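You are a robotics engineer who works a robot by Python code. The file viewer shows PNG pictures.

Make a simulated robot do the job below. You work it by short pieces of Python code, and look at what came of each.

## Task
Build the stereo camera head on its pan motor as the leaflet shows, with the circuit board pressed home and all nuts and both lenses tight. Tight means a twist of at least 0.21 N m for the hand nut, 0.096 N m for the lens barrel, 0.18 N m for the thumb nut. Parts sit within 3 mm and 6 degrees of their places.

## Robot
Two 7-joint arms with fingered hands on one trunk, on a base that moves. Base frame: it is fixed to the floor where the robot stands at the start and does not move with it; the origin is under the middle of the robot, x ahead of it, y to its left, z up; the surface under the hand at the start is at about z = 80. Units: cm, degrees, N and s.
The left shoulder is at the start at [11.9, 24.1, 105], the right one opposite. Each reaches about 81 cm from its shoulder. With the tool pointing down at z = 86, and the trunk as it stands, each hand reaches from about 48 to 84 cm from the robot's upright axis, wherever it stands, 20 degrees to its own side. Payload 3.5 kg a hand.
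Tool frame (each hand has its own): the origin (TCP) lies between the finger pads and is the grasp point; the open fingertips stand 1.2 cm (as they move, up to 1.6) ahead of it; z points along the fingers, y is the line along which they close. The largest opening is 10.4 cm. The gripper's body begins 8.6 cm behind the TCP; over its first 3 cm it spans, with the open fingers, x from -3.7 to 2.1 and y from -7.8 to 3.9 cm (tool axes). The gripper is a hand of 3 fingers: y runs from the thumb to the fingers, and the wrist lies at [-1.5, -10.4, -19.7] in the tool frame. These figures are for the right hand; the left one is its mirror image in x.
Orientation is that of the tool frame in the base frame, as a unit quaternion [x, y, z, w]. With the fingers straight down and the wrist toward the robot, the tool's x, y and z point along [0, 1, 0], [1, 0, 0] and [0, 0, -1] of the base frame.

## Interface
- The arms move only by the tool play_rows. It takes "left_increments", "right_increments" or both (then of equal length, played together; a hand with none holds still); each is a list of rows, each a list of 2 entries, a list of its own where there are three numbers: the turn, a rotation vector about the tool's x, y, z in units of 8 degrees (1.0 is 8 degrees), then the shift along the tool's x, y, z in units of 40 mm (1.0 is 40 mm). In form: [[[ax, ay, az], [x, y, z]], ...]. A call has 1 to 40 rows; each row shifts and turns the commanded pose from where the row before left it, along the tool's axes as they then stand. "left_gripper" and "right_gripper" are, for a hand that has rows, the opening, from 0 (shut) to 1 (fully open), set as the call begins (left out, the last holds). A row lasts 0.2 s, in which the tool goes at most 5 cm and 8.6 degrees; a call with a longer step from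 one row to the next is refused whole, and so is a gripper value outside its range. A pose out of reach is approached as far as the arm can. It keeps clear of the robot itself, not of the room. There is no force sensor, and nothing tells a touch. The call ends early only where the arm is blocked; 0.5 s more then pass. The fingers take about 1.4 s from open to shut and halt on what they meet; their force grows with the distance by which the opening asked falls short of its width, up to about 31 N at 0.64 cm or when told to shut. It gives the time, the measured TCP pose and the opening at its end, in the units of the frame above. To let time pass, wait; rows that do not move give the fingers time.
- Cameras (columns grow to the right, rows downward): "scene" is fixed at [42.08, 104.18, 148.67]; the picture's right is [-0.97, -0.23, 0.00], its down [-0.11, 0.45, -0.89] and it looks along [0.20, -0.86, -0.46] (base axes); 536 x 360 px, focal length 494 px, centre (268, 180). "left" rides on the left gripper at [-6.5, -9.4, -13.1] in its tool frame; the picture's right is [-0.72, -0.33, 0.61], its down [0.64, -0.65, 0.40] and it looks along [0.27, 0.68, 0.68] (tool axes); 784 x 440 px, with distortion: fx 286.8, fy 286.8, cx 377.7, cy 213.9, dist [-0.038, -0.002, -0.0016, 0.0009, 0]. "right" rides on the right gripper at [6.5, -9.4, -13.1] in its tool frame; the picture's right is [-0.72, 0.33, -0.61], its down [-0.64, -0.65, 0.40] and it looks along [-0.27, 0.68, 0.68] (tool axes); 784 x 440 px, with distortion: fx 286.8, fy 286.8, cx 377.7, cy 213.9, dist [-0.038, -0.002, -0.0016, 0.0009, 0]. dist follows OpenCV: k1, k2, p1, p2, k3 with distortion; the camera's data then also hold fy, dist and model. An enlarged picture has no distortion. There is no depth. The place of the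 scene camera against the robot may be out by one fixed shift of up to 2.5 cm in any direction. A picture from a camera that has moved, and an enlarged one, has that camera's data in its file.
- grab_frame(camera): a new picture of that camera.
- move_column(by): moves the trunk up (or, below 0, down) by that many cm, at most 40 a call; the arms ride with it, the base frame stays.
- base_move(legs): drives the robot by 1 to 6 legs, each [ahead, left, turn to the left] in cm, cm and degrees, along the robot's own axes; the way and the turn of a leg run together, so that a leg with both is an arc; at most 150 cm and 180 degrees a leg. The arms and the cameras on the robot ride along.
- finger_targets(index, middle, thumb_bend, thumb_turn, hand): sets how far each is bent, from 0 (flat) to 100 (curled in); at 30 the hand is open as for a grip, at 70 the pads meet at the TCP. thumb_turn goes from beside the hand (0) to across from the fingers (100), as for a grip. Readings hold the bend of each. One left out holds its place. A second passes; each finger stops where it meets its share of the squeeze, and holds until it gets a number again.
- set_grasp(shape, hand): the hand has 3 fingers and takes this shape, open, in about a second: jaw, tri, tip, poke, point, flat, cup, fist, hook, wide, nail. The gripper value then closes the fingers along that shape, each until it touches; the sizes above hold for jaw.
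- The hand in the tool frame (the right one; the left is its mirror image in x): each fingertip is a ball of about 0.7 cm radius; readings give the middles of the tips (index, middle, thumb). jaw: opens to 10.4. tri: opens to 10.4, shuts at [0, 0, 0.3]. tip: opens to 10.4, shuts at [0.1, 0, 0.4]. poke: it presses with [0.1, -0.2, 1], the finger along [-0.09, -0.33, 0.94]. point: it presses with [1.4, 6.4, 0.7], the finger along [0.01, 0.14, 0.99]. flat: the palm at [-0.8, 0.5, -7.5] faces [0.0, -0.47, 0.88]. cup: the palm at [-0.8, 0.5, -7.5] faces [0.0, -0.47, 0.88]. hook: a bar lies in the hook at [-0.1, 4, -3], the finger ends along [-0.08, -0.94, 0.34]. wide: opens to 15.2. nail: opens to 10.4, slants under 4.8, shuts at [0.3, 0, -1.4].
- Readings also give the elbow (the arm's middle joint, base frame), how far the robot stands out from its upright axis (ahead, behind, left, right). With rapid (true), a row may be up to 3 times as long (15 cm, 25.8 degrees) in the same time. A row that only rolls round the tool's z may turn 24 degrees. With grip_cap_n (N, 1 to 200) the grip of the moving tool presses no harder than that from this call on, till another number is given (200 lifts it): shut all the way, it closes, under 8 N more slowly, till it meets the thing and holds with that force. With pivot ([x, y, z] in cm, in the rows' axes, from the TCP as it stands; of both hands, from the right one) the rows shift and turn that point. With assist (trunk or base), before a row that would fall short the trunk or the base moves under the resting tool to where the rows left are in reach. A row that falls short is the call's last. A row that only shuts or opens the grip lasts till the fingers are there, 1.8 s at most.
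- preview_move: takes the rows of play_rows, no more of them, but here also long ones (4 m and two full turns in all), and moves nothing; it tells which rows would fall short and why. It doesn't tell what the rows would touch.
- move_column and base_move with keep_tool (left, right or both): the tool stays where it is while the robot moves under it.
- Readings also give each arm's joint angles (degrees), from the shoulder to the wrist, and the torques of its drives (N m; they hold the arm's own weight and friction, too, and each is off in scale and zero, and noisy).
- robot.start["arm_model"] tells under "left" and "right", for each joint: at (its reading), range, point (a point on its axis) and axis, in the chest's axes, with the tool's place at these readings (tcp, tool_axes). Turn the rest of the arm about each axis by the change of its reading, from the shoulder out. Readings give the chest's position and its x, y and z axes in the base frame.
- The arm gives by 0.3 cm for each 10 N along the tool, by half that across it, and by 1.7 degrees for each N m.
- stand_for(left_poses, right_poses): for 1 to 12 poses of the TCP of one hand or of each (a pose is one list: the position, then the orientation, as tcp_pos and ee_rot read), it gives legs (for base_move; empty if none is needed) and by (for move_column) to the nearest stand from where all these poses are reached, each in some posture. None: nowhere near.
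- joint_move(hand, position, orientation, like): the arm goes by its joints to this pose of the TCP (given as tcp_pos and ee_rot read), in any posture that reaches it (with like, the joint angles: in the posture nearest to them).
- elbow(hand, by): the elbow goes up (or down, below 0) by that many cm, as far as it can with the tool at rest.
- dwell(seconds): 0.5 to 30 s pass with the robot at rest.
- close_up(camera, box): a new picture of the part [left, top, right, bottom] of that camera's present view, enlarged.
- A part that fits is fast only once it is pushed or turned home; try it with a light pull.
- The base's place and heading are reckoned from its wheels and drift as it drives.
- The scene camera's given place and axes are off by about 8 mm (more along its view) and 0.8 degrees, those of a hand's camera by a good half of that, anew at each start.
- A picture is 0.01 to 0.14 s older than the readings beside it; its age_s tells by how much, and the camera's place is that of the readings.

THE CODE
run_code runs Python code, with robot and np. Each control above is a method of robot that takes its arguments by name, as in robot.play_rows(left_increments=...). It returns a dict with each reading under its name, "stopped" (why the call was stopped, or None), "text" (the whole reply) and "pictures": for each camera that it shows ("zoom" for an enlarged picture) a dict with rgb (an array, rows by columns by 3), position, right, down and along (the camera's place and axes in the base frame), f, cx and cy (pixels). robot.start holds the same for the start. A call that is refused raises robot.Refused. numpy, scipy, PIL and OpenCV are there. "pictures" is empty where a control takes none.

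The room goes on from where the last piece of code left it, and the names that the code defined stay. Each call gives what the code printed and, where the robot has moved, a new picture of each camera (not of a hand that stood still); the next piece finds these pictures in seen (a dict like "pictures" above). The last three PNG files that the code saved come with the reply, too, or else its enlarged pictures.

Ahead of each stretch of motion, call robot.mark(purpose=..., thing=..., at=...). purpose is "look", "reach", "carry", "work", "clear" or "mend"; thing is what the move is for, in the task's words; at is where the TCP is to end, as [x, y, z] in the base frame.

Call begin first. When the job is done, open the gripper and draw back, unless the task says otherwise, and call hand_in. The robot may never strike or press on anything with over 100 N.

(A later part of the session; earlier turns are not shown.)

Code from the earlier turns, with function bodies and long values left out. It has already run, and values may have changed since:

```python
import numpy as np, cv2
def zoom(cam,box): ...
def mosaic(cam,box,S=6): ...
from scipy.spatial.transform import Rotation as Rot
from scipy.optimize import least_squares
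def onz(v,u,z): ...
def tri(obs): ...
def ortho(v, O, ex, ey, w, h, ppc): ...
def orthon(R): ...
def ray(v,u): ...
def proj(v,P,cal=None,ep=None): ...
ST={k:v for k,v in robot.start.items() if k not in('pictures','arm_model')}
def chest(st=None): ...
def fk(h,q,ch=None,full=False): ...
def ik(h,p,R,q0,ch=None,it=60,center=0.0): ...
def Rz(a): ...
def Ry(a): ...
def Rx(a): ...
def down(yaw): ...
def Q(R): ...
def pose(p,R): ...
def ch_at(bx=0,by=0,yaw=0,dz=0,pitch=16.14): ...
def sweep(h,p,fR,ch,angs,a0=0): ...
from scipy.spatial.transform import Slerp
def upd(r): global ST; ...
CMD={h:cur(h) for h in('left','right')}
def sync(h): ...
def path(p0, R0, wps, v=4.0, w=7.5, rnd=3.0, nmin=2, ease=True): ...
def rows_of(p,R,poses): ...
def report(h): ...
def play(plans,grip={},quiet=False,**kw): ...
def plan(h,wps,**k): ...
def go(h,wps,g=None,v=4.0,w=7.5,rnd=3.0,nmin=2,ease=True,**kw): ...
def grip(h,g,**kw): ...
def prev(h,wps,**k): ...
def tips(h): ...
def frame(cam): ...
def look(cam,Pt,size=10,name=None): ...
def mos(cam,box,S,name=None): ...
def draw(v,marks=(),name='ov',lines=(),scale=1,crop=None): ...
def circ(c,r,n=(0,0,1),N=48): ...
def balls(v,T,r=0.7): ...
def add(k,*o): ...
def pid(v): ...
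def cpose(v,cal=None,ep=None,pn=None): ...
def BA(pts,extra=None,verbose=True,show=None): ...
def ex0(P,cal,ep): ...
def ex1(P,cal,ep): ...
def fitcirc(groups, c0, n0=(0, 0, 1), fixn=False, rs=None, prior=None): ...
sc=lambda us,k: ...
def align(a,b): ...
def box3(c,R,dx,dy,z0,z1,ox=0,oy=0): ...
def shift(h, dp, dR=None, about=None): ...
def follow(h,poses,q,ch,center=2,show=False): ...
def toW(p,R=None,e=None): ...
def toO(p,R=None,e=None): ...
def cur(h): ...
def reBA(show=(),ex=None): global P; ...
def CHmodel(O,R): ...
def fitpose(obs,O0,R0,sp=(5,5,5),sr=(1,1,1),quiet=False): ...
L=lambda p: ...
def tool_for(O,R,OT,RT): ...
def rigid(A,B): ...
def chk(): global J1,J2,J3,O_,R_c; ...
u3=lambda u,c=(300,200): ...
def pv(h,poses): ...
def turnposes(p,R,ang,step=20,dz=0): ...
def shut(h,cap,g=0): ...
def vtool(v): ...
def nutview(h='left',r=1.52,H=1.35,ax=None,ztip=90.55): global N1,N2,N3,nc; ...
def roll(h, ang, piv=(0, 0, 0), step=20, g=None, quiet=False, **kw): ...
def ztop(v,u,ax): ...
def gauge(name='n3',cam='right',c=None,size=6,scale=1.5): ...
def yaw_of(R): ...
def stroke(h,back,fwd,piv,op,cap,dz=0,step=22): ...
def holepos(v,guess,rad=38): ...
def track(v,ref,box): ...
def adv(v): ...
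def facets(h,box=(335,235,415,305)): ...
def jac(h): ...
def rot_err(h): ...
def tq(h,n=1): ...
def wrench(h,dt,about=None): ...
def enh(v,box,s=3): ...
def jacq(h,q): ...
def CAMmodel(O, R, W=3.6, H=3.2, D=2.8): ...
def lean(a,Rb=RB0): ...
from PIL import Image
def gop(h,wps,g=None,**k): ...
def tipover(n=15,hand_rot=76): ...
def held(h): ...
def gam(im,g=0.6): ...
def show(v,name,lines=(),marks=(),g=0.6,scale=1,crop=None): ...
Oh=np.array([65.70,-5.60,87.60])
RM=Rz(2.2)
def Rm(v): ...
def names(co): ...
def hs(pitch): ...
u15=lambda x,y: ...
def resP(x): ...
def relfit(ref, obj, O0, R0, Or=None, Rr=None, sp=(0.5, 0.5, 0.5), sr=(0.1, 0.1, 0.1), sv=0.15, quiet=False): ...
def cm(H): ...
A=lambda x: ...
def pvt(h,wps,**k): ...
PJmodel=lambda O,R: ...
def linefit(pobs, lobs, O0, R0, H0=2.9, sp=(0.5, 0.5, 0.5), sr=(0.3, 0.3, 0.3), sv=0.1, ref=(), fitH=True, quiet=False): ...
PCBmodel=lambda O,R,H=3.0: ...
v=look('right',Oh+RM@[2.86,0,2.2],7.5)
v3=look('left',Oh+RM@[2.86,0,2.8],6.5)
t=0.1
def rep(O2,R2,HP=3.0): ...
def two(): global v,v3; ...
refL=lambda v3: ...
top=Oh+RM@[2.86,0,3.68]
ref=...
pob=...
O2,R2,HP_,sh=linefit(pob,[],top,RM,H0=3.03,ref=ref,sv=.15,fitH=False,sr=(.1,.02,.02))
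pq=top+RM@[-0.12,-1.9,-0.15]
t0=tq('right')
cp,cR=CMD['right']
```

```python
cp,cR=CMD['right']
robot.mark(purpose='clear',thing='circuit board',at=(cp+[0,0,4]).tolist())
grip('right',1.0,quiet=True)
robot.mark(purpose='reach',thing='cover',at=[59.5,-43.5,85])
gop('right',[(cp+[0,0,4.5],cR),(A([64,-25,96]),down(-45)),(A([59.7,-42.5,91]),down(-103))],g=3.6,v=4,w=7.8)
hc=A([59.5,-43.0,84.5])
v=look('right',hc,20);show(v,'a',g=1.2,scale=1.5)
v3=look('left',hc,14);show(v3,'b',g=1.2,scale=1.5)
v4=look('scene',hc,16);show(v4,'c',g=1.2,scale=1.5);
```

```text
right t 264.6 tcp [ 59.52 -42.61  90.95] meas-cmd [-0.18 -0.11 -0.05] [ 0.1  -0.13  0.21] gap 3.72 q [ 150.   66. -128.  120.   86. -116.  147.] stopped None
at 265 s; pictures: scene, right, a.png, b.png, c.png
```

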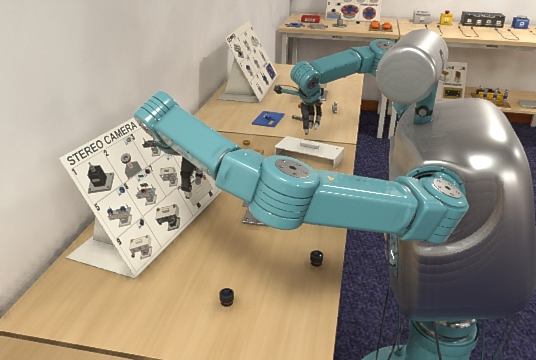

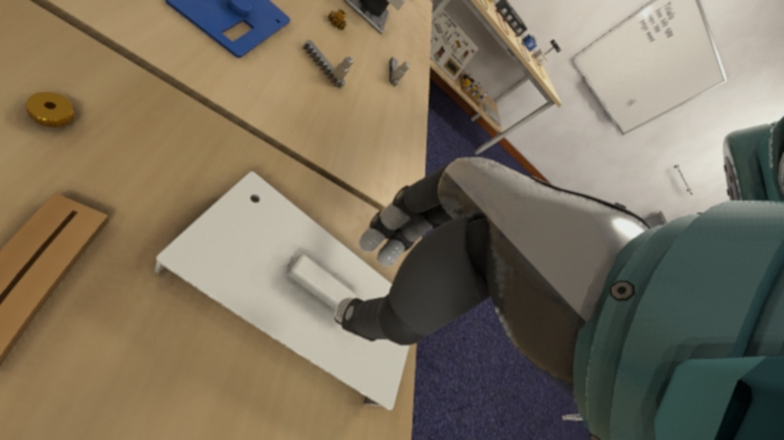

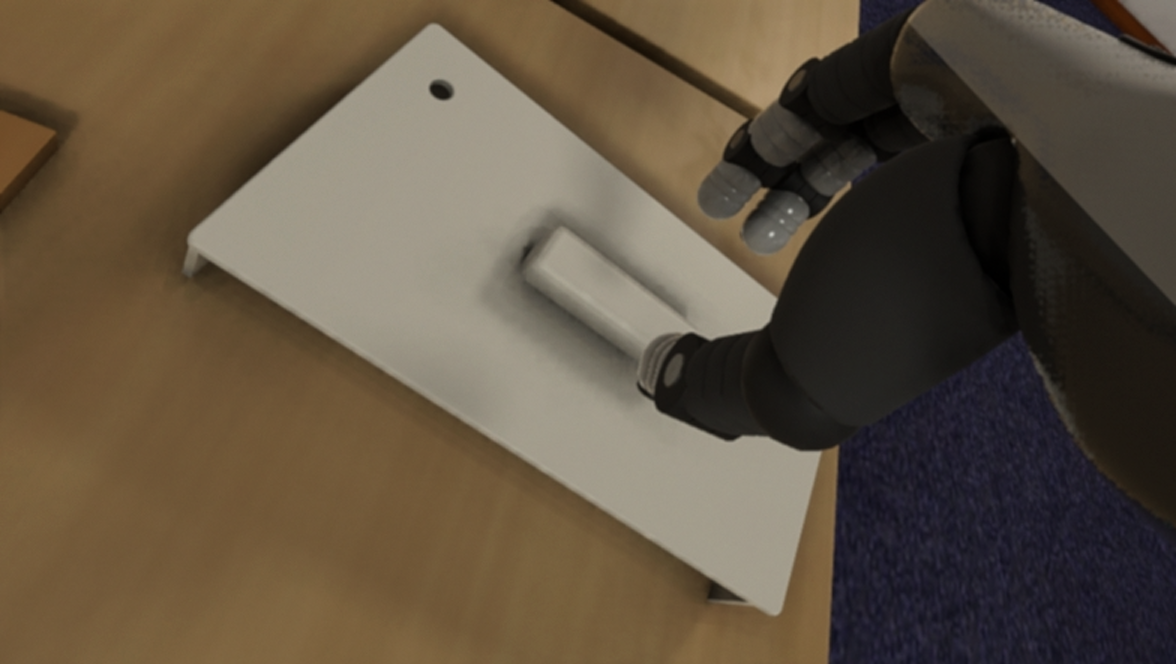

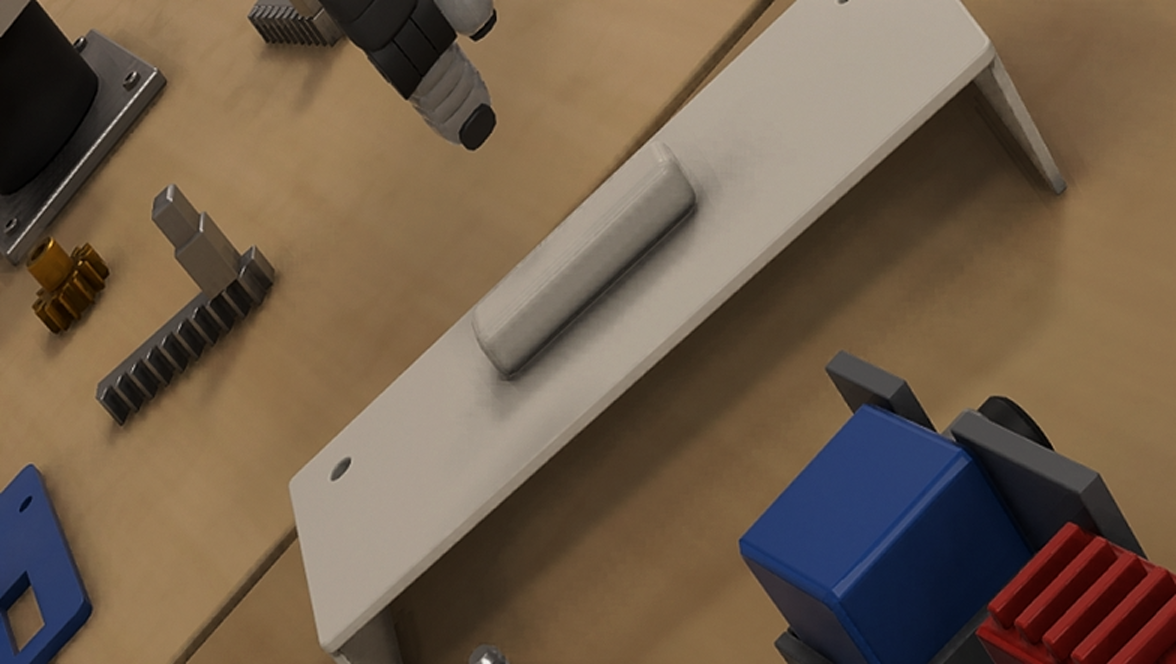

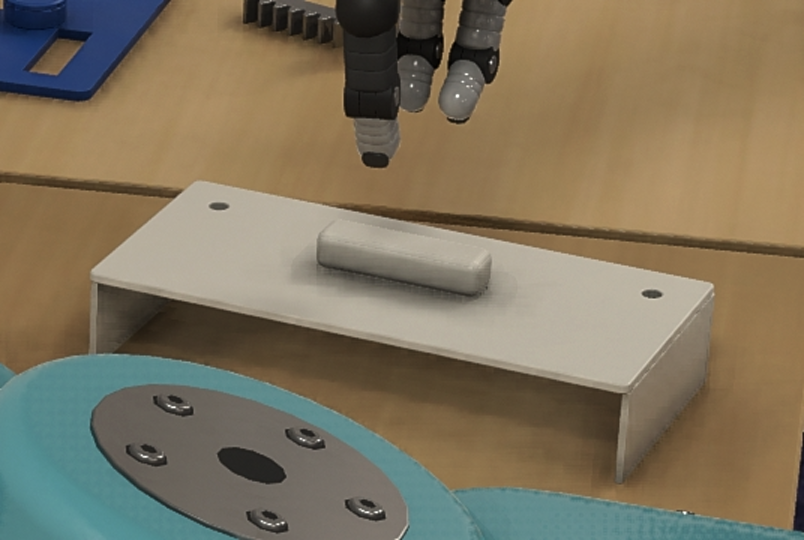

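```python
oC=[(v,u15(441,90),'hA'),(v,u15(434,20),'rA'),(v,u15(184,238),'fA'),(v,u15(779,618),'fB'),(v,u15(184,278),'wA'),(v,u15(709,602),'wB'),(v,u15(562,222),'HrA'),(v,u15(528,264),'HfA'),
 (v3,u15(340,468),'hA'),(v3,u15(288,484),'rA'),(v3,u15(324,652),'fA'),(v3,u15(993,42),'fB'),(v3,u15(1064,192),'wB'),(v3,u15(508,383),'HbA'),(v3,u15(699,203),'HbB'),(v3,u15(474,324),'HfA'),(v3,u15(662,143),'HfB'),
 (v4,u15(219,206),'hA'),(v4,u15(652,294),'hB'),(v4,u15(196,179),'rA'),(v4,u15(88,272),'fA'),(v4,u15(628,388),'fB'),(v4,u15(716,283),'rB'),(v4,u15(620,484),'wB'),(v4,u15(316,233),'HfA'),(v4,u15(336,218),'HrA'),(v4,u15(479,263),'HfB'),(v4,u15(495,249),'HrB'),(v4,u15(316,264),'HbA'),(v4,u15(479,298),'HbB')]
def covpts(x):
    xr,xf,yw,hh,hx0,hx1,hy,hz,wx=x[4:13]
    return dict(hA=(0,8.55,0),hB=(0,-8.55,0),rA=(xr,yw,0),rB=(xr,-yw,0),fA=(xf,yw,0),fB=(xf,-yw,0),wA=(wx,yw-.1,-hh),wB=(wx,-yw+.1,-hh),HrA=(hx1,hy,hz),HrB=(hx1,-hy,hz),HfA=(hx0,hy,hz),HfB=(hx0,-hy,hz),HbA=(hx0,hy,0),HbB=(hx0,-hy,0))
vv=[v,v3,v4]
def resC(x):
    D=covpts(x);out=[]
    for w,u,k in oC:
        i=[j for j in range(3) if vv[j] is w][0]
        o,d=ray(w,u);e=x[:3]+Rz(x[3])@A(D[k])+x[13+3*i:16+3*i]-o;out+=list((e-d*(d@e))/(0.05 if k[0]!='H' else 0.1))
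    return np.r_[out,x[13:16]/.08,x[16:]/.2,(x[2]-x[7]-80)/.1]
s_=least_squares(resC,[58.8,-46.2,84,-103,1.9,-7.6,10.3,4,-3.7,-2.2,3,1.2,-7.5]+[0]*9)
xc=s_.x;print(xc,np.linalg.norm(s_.fun[:-10].reshape(-1,3),axis=1).round(1))
OCv=xc[:3].copy();RCv=Rz(xc[3]);DC=covpts(xc)
def COVmodel(O,R):
    xr,xf,yw,hh,hx0,hx1,hy,hz,wx=xc[4:13]
    return [box3(O,R,xr-xf,2*yw,-hh,0,ox=(xr+xf)/2),box3(O,R,hx1-hx0,2*hy,0,hz,ox=(hx0+hx1)/2),circ(O+R@[0,8.55,0],.35,R[:,2]),circ(O+R@[0,-8.55,0],.35,R[:,2])]
show(v,'a',g=1.2,scale=1.5,lines=COVmodel(OCv+xc[13:16],RCv));show(v4,'c',g=1.2,scale=1.5,lines=COVmodel(OCv+xc[19:22],RCv));
```

```text
[  58.75  -46.17   83.87 -102.94    1.98   -7.89   10.35    3.94   -3.58   -2.1     3.12    1.53   -7.63   -0.     -0.01   -0.09   -0.03   -0.06    0.09
    0.06    0.1     0.19] [0.2 0.7 1.4 0.4 0.7 0.4 0.5 2.8 0.7 1.  2.1 0.2 0.6 0.5 1.  2.5 2.4 0.5 0.6 0.9 0.8 1.  0.4 0.8 1.6 1.2 0.3 0.7 1.5 1.4]
at 265 s; pictures: a.png, c.png
```

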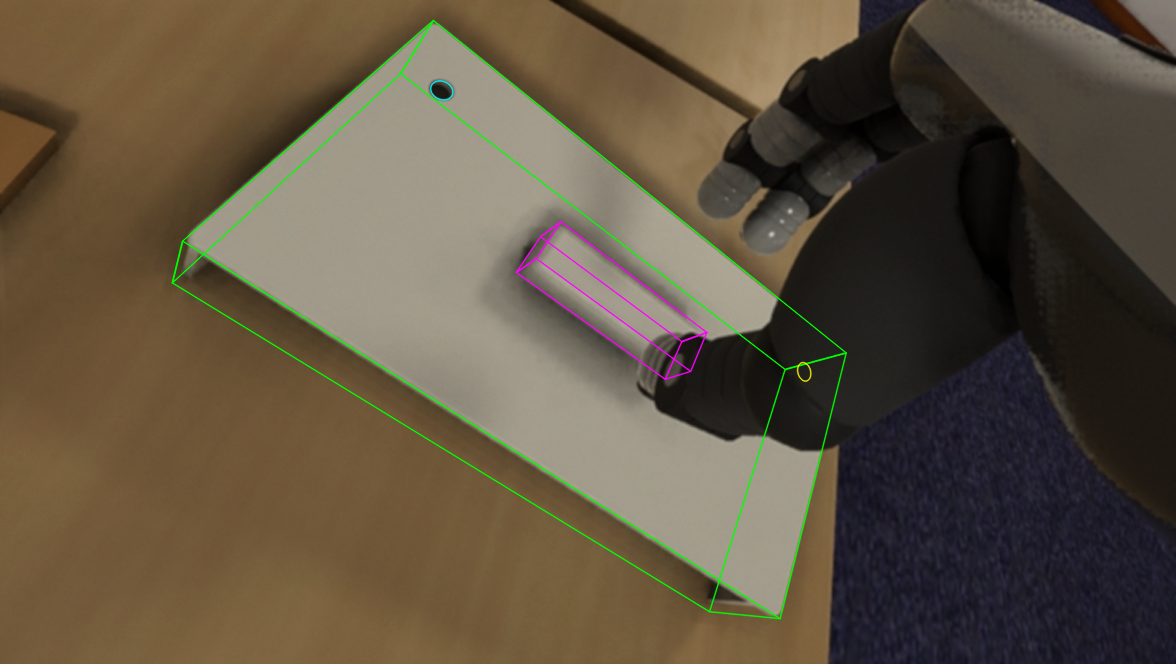

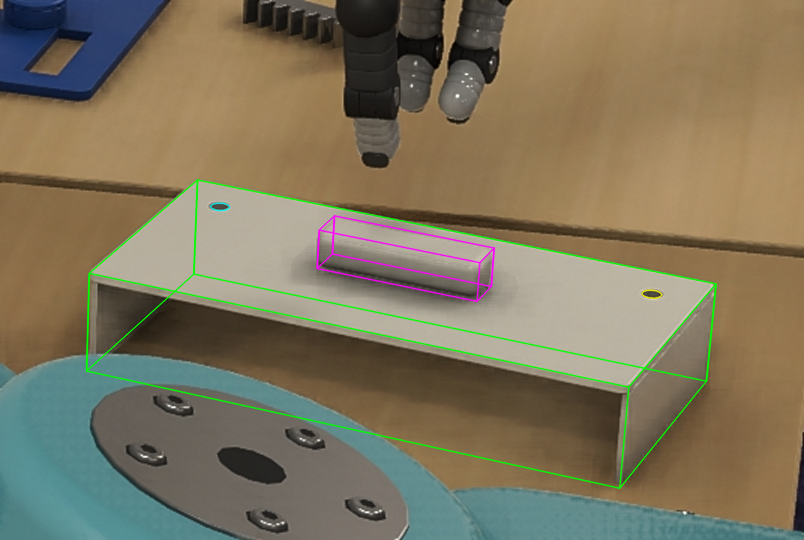

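```python
OCv=OCv+[0,0,0.04]
RgC=down(xc[3]);pgC=OCv+RCv@[-2.82,0.12,1.23]
robot.mark(purpose='reach',thing='cover',at=pgC.tolist())
gop('right',[(pgC+[0.1,0.05,2.5],RgC),(pgC+[0.1,0.05,0],RgC)],v=1.8,rnd=1)
print((tips('right')-OCv)@RCv)
v4=look('scene',hc,9);show(v4,'c',g=1.2,scale=1.5,lines=COVmodel(OCv+xc[19:22],RCv))
v=look('right',hc,14);show(v,'a',g=1.2,scale=1.5,lines=COVmodel(OCv,RCv)+balls(v,tips('right')));
```

```text
right t 265.9 tcp [ 59.61 -43.31  85.16] meas-cmd [0.02 0.09 0.02] [-0.01 -0.11  0.15] gap 3.73 q [ 139.   67. -130.  120.   78. -108.  150.] stopped None
[[-0.52  0.84  0.85]
 [-0.52 -0.91  0.81]
 [-5.6   0.11  0.92]]
at 266 s; pictures: scene, right, c.png, a.png
```

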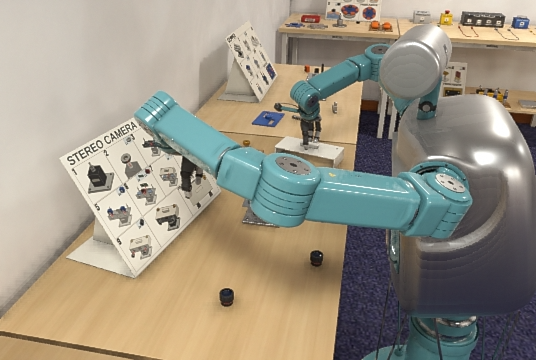

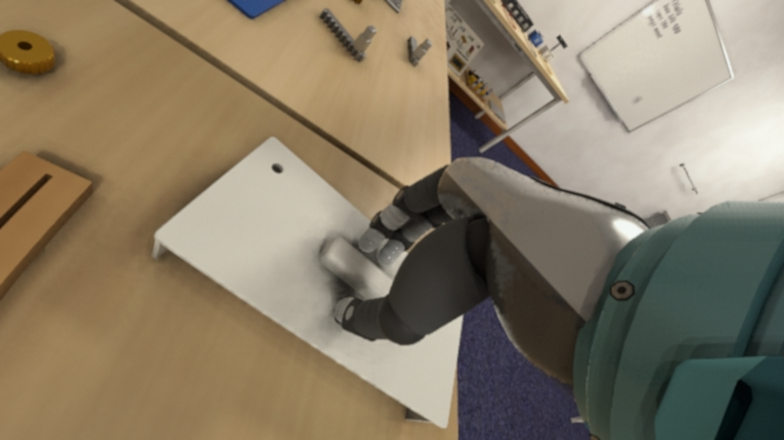

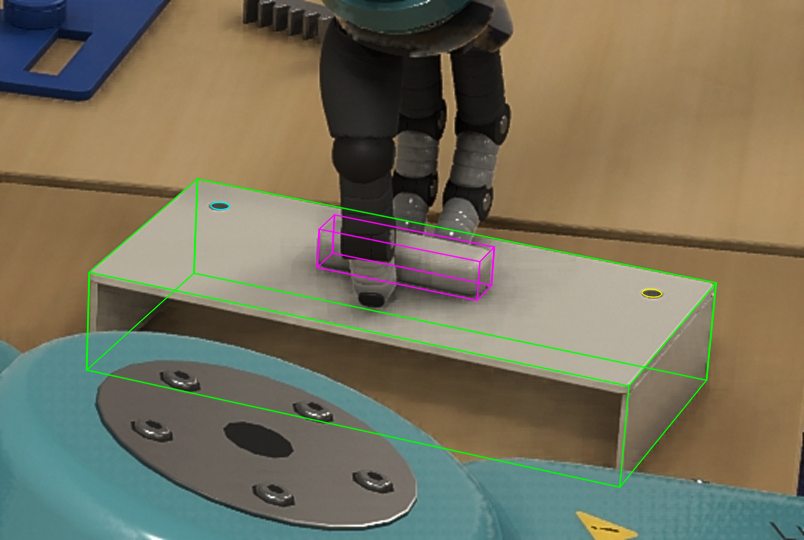

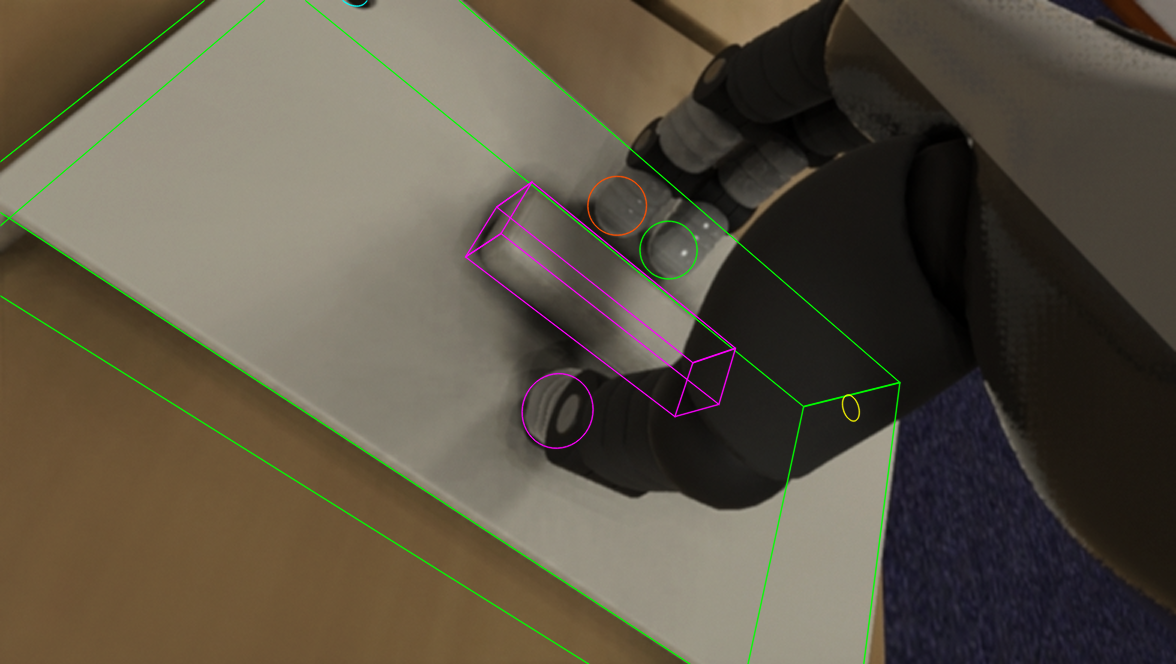

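```python
cp,cR=CMD['right']
play({'right':[(cp+RCv@[0.15,-0.1,0.0],cR)]},quiet=True)
shut('right',20);print((tips('right')-OCv)@RCv)
p,R=cur('right');OT=R.T@(OCv-p);RT=R.T@RCv
OCf=Oh+RM@[2.35,0,4.1]
pt,Rt=tool_for(OCf,RM,OT,RT);print(pt)
robot.mark(purpose='carry',thing='cover',at=pt.tolist())
cp,cR=CMD['right']
gop('right',[(cp+[0,0,4],cR)],v=1.5)
O,R=held('right');print(ST['right_finger_gap'],ST['right_fingertips'])
v4=look('scene',O+R@[-3,0,-1],16);show(v4,'c',g=1.2,scale=1.5,lines=COVmodel(O+xc[19:22],R))
v=look('right',O+R@[-3,0,-1],20);show(v,'a',g=1.2,scale=1.5,lines=COVmodel(O,R));
```

```text
right t 267.4 tcp [ 59.43 -43.29  85.24] meas-cmd [-0.03  0.23  0.1 ] [ 0.19 -0.37  0.26] gap 2.19 q [ 139.   67. -130.  120.   78. -108.  150.] stopped None
[[0.61, 1.63, 0.37], [-1.17, 1.77, 0.43], [-0.03, -2.07, 0.3]]
[[-1.33  0.64  0.95]
 [-1.18 -1.14  0.88]
 [-5.03 -0.01  1.04]]
[65.09 -5.6  93.03]
right t 268.7 tcp [ 59.24 -43.51  89.26] meas-cmd [-0.22  0.01  0.12] [ 0.09 -0.24  0.26] gap 1.42 q [ 147.   68. -130.  120.   82. -113.  147.] stopped None
1.42 [[0.41, 1.46, 0.43], [-1.1, 1.37, 0.32], [0.1, -1.31, 0.37]]
at 269 s; pictures: scene, right, c.png, a.png
```

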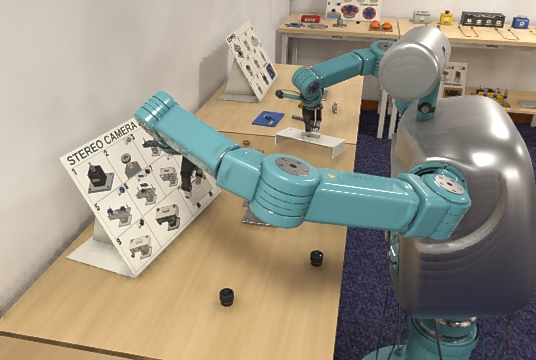

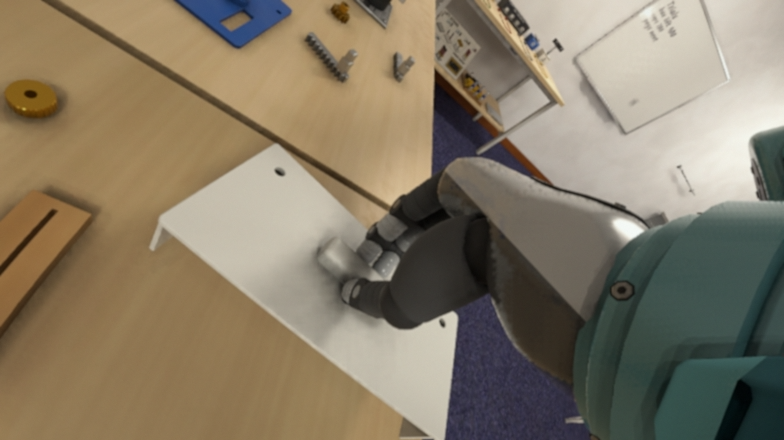

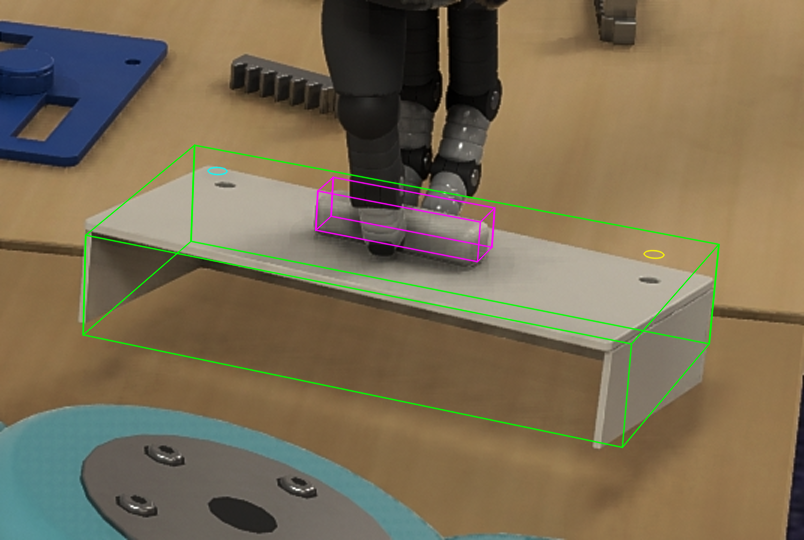

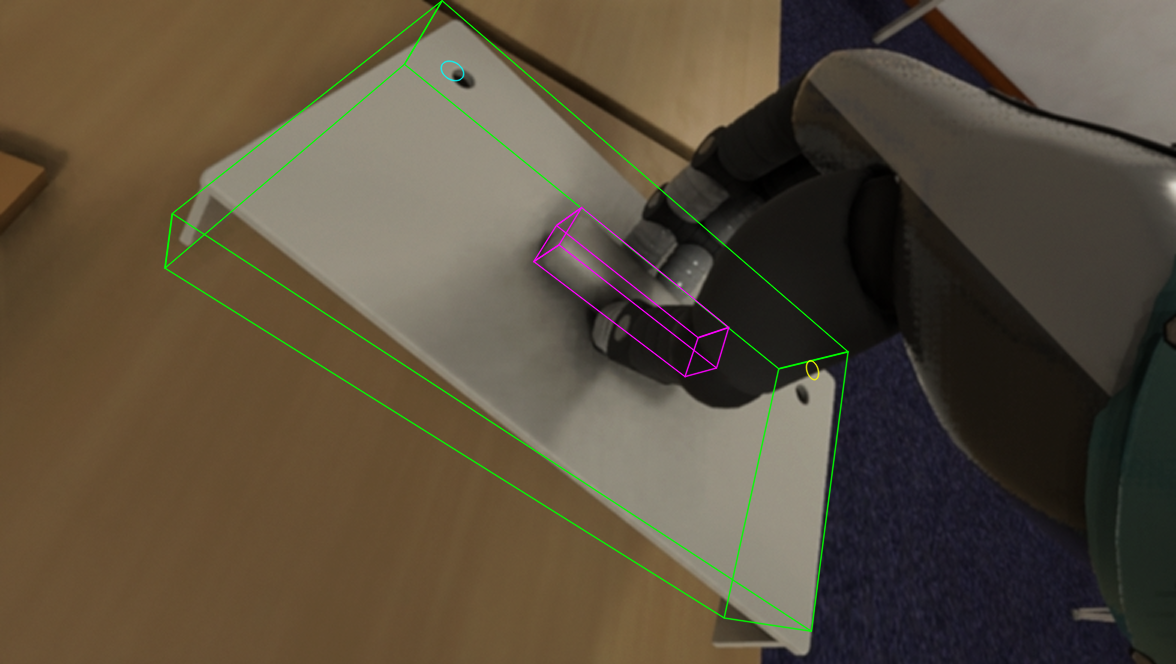

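```python
ob=[(v,u15(463,78),DC['hA']),(v,u15(802,395),DC['hB']),(v,u15(456,16),DC['rA']),(v,u15(197,178),DC['fA']),(v,u15(808,659),DC['fB']),(v,u15(182,244),DC['wA']),(v,u15(712,645),DC['wB']),
 (v4,u15(225,185),DC['hA']),(v4,u15(649,280),DC['hB']),(v4,u15(206,164),DC['rA']),(v4,u15(84,222),DC['fA']),(v4,u15(612,344),DC['fB']),(v4,u15(716,278),DC['rB']),(v4,u15(596,448),DC['wB']),(v4,u15(81,321),DC['wA'])]
O2,R2,sh=relfit([],ob,O,R,sp=(1,1,1),sr=(.3,.3,.3),sv=.1)
print('rot in cover axes',np.degrees(Rot.from_matrix(RCv.T@R2).as_rotvec()))
pt_,Rt_=vtool(v);OT=Rt_.T@(O2+sh[0]-pt_);RT=Rt_.T@R2
print('tips in cover frame',(np.array(ST['right_fingertips'])-OT)@RT)
v5=look('scene',cur('right')[0],4);show(v5,'c',g=.9,scale=1.5)
v3=look('left',cur('right')[0],4);show(v3,'b',g=.9,scale=1.5)
v6=look('right',cur('right')[0],6);show(v6,'a',g=.9,scale=1.5);
```

```text
res [0.03 0.08 0.02 0.04 0.02 0.05 0.06 0.04 0.02 0.06 0.05 0.04 0.03 0.06 0.06] shifts [[-0.13 -0.01 -0.05]
 [ 0.13  0.01  0.05]] sd [0.07 0.09 0.08] [0.16 0.11 0.09]
rot in cover axes [ 0.16  6.49 -4.26]
tips in cover frame [[-1.57  0.72  1.29]
 [-1.55 -0.79  1.39]
 [-4.3   0.2   1.04]]
at 269 s; pictures: c.png, b.png, a.png
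```

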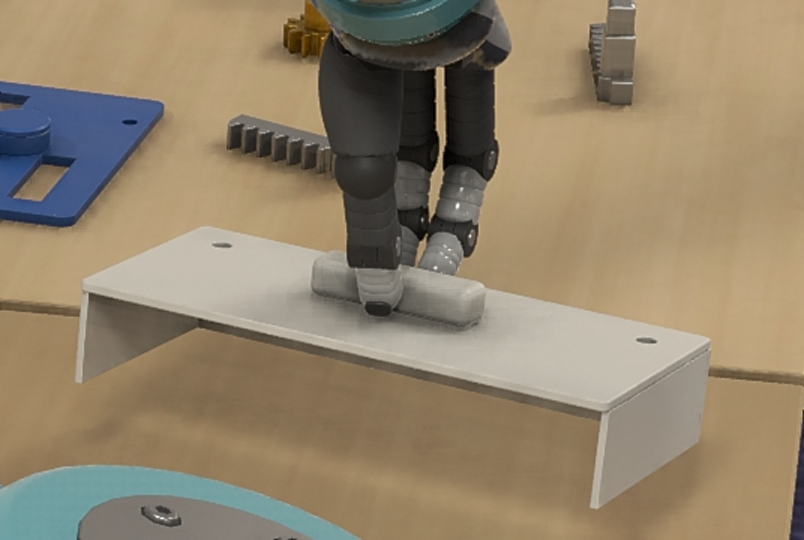

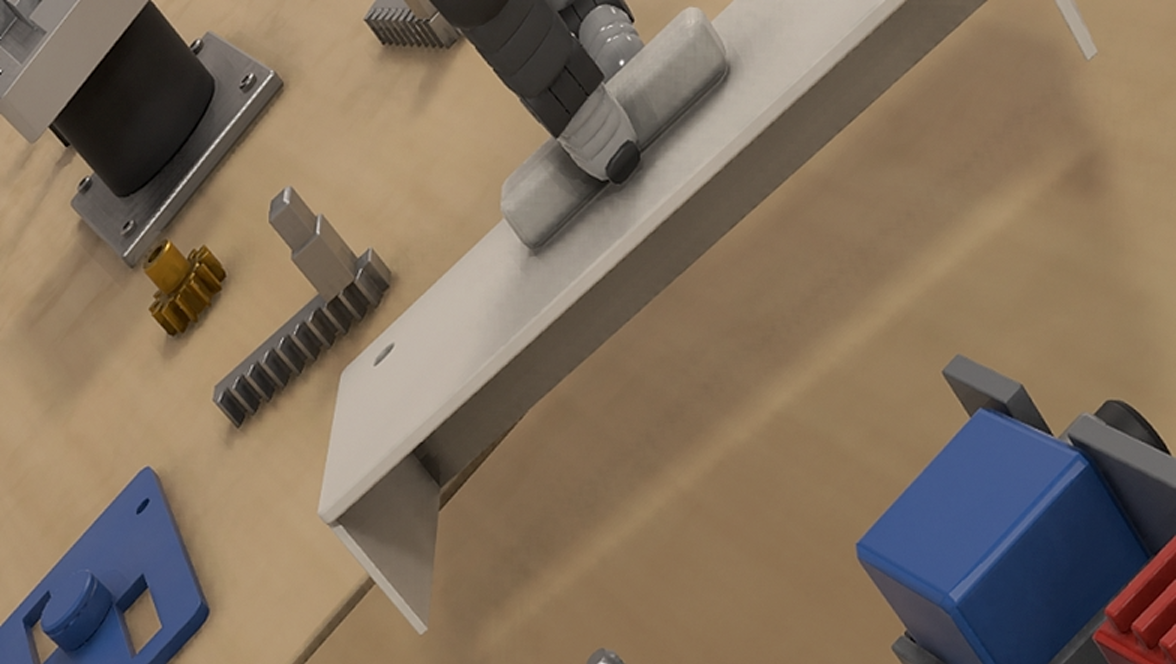

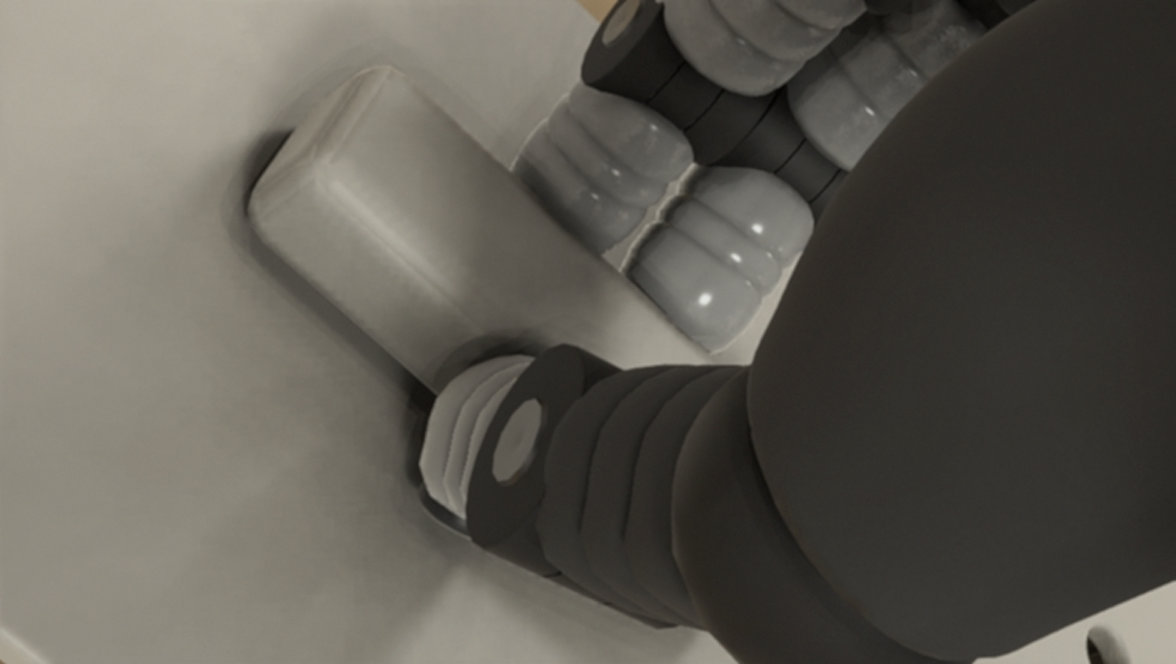

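```python
va=frame('right');vsa=look('scene',O+R@[-3,0,-1],16)
r=upd(robot.dwell(seconds=1.2));print(ST['right_finger_gap'],ST['right_fingertips'])
vb=frame('right')
def holes(vv_):
    g=cv2.cvtColor(vv_['rgb'],cv2.COLOR_RGB2GRAY).astype(float);out=[]
    for x,y in [(280,171),(442,323)]:
        w=g[y-9:y+10,x-9:x+10];w=np.clip(np.median(w)*0.8-w,0,None);yy,xx=np.mgrid[-9:10,-9:10];out.append((x+(w*xx).sum()/w.sum(),y+(w*yy).sum()/w.sum()))
    return np.array(out)
print(holes(va),holes(vb))
```

```text
1.41 [[0.41, 1.46, 0.43], [-1.1, 1.37, 0.32], [0.1, -1.31, 0.37]]
[[279.14 171.98]
 [438.85 318.7 ]] [[279.15 171.98]
 [438.88 318.71]]
at 270 s; pictures: scene, 1091_zoom.png
```

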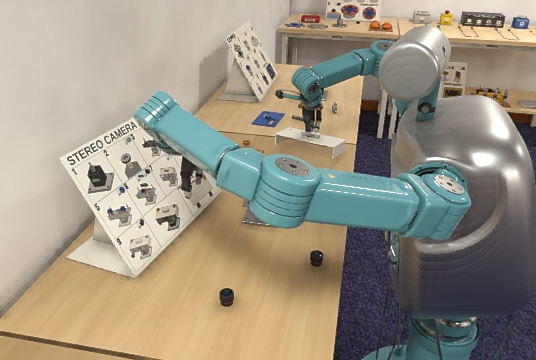

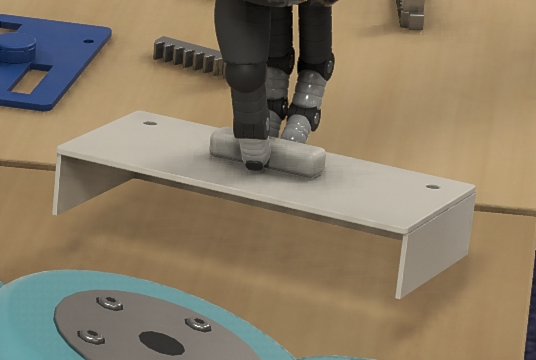

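```python
pt,Rt=tool_for(OCf,RM,OT,RT);print(pt)
cp,cR=CMD['right']
sl_=Slerp([0,1],Rot.from_matrix([cR,Rt]))
hov=pt+[0,0,5.9]
wps=[(A([60.5,-37,96]),sl_(0.35).as_matrix()),(A([63,-22,hov[2]+1.0]),sl_(0.8).as_matrix()),(hov+[0,-3,0.6],Rt),(hov,Rt)]
gop('right',wps,v=2.8,w=6)
O,R=held('right');print('in chassis',RM.T@(O-Oh),ST['right_finger_gap'],ST['right_fingertips'])
v=mos('right',[100,110,480,440],3);show(v,'a',g=.8)
v3=look('left',O+R@[-3,0,-4],20);show(v3,'b',g=.8,scale=1.5,lines=COVmodel(O,R));
```

```text
[65.01 -5.43 93.25]
right t 275.1 tcp [64.98 -5.26 99.17] meas-cmd [-0.03  0.17  0.02] [-0.02 -0.13  0.1 ] gap 1.33 q [ 144.   28. -102.  124.   77.  -76.   93.] stopped None
in chassis [ 2.33  0.18 10.02] 1.33 [[0.41, 1.46, 0.43], [-1.03, 1.42, 0.41], [-0.05, -1.33, 0.29]]
at 275 s; pictures: scene, right, a.png, b.png
```

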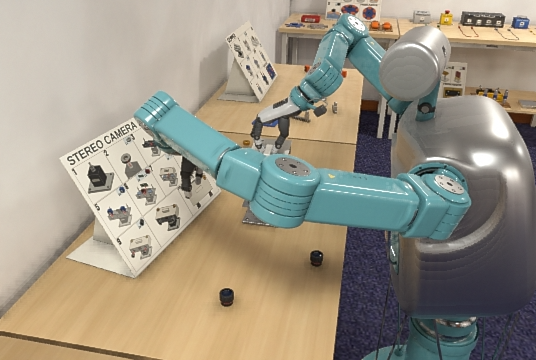

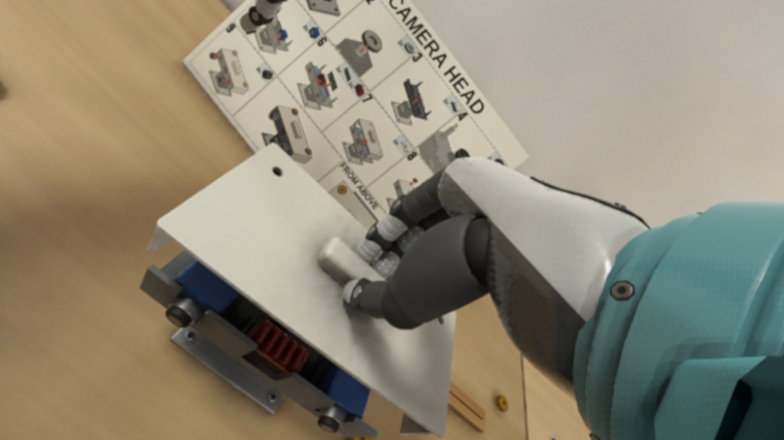

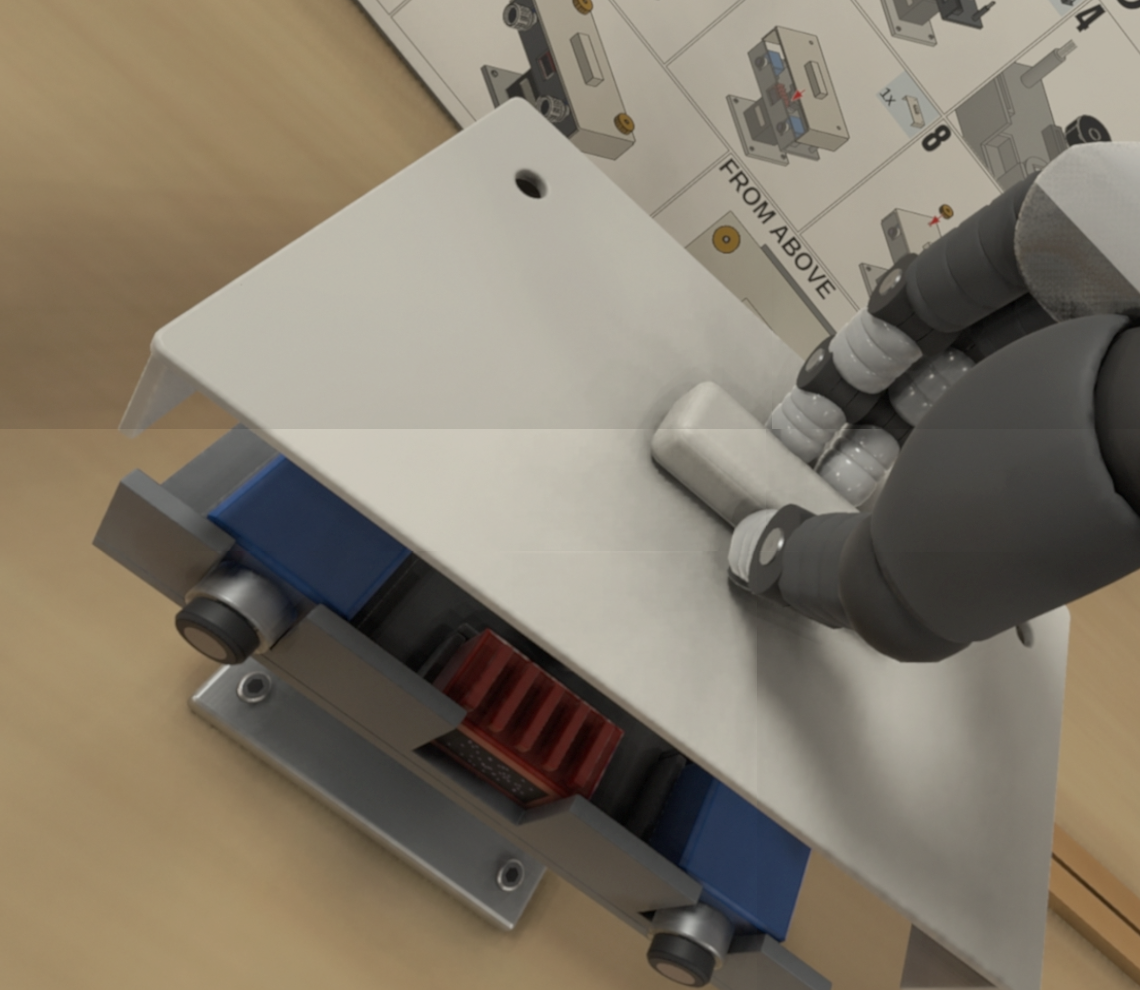

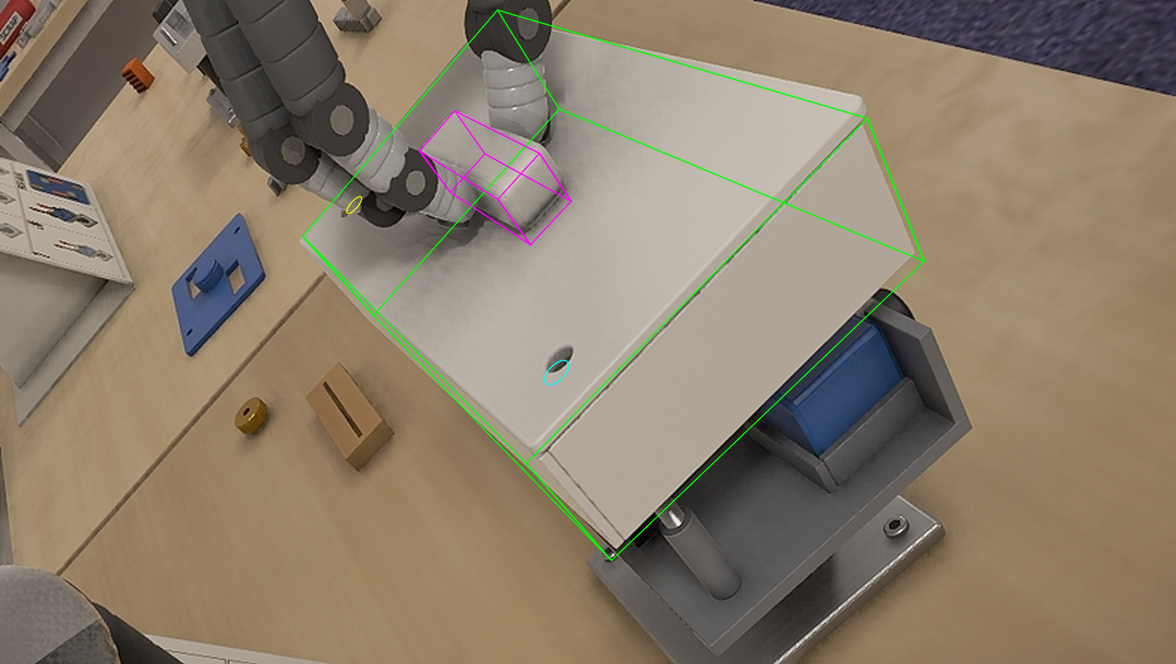

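```python
xr,xf,yw,hh=xc[4:8];wx=xc[12]
ref=[(v,(123,481),(-5.12,9.92,3.85)),(v,(133,468),(-4.8,9.92,3.85)),(v,(226,553),(-5.12,7.62,3.85)),(v,(306,617),(-5.12,5.47,3.85)),(v,(317,604),(-4.8,5.47,3.85)),(v,(456,725),(-5.12,1.64,3.85)),(v,(467,713),(-4.8,1.64,3.85)),(v,(566,806),(-5.12,-1.64,3.85)),(v,(577,793),(-4.8,-1.64,3.85)),(v,(702,892),(-4.8,-5.47,3.85)),(v,(92,543),(-5.14,9.92,0.1)),
 (v3,u15(931,329),(-5.12,9.92,3.85)),(v3,u15(919,342),(-4.8,9.92,3.85)),(v3,u15(972,426),(-5.14,9.92,0.1)),(v3,u15(711,643),(3.89,9.9,.48)),(v3,u15(676,518),(2.35,8.55,3.85))]
obj=[(v,(531,184),DC['hA']),(v,(516,93),DC['rA']),(v,(151,338),DC['fA']),(v,(125,435),DC['wA']),(v,(1072,607),DC['rB']),(v,(1024,632),DC['hB']),(v,(901,988),DC['wB']),
 (v3,u15(559,359),DC['hA']),(v3,u15(532,452),DC['rA']),(v3,u15(866,96),DC['fA']),(v3,u15(299,242),DC['rB']),(v3,u15(914,253),(wx,yw-.03,-hh)),(v3,u15(622,548),(xr-.03,yw-.03,-hh))]
O2,R2,sh=relfit(ref,obj,O,R,sr=(.1,.1,.1))
def repC(O2,R2): print('origin',RM.T@(O2-Oh),'holes',RM.T@(O2+R2@[0,8.55,0]-Oh),RM.T@(O2+R2@[0,-8.55,0]-Oh),'rot',np.degrees(Rot.from_matrix(RM.T@R2).as_rotvec()))
repC(O2,R2)
```

```text
res [0.03 0.07 0.08 0.06 0.07 0.03 0.08 0.11 0.04 0.13 0.03 0.04 0.08 0.04 0.09 0.06 0.02 0.05 0.07 0.06 0.05 0.07 0.1  0.04 0.04 0.05 0.04 0.04 0.11] shifts [[-0.31  0.18 -0.25]
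 [-0.22  0.07  0.01]] sd [0.02 0.02 0.03] [0.11 0.19 0.08]
origin [ 2.53  0.04 10.04] holes [ 2.29  8.58 10.12] [ 2.77 -8.51  9.96] rot [0.51 0.1  1.61]
at 275 s; pictures: none, as the robot has not moved
```

```python
p,R=cur('right');OT=R.T@(O2-p);RT=R.T@R2
p_,R_=shift('right',Oh+RM@[2.35,0,8.15]-O2,RM@R2.T,about=O2)
gop('right',[(p_,R_)],v=0.8)
O,R=held('right');print('in chassis',RM.T@(O-Oh),ST['right_finger_gap'],ST['right_fingertips'])
v=mos('right',[100,110,480,440],3);show(v,'a',g=.8)
v3=look('left',O+R@[-3,0,-3],18);show(v3,'b',g=.8,scale=1.5);
```

```text
right t 276.2 tcp [64.77 -5.45 97.36] meas-cmd [-0.07 -0.08  0.11] [ 0.1  -0.03 -0.11] gap 1.33 q [ 143.   27. -103.  126.   75.  -77.   98.] stopped None
in chassis [ 2.3  -0.26  8.23] 1.33 [[0.41, 1.46, 0.43], [-1.03, 1.42, 0.41], [-0.05, -1.33, 0.29]]
at 276 s; pictures: scene, right, a.png, b.png
```

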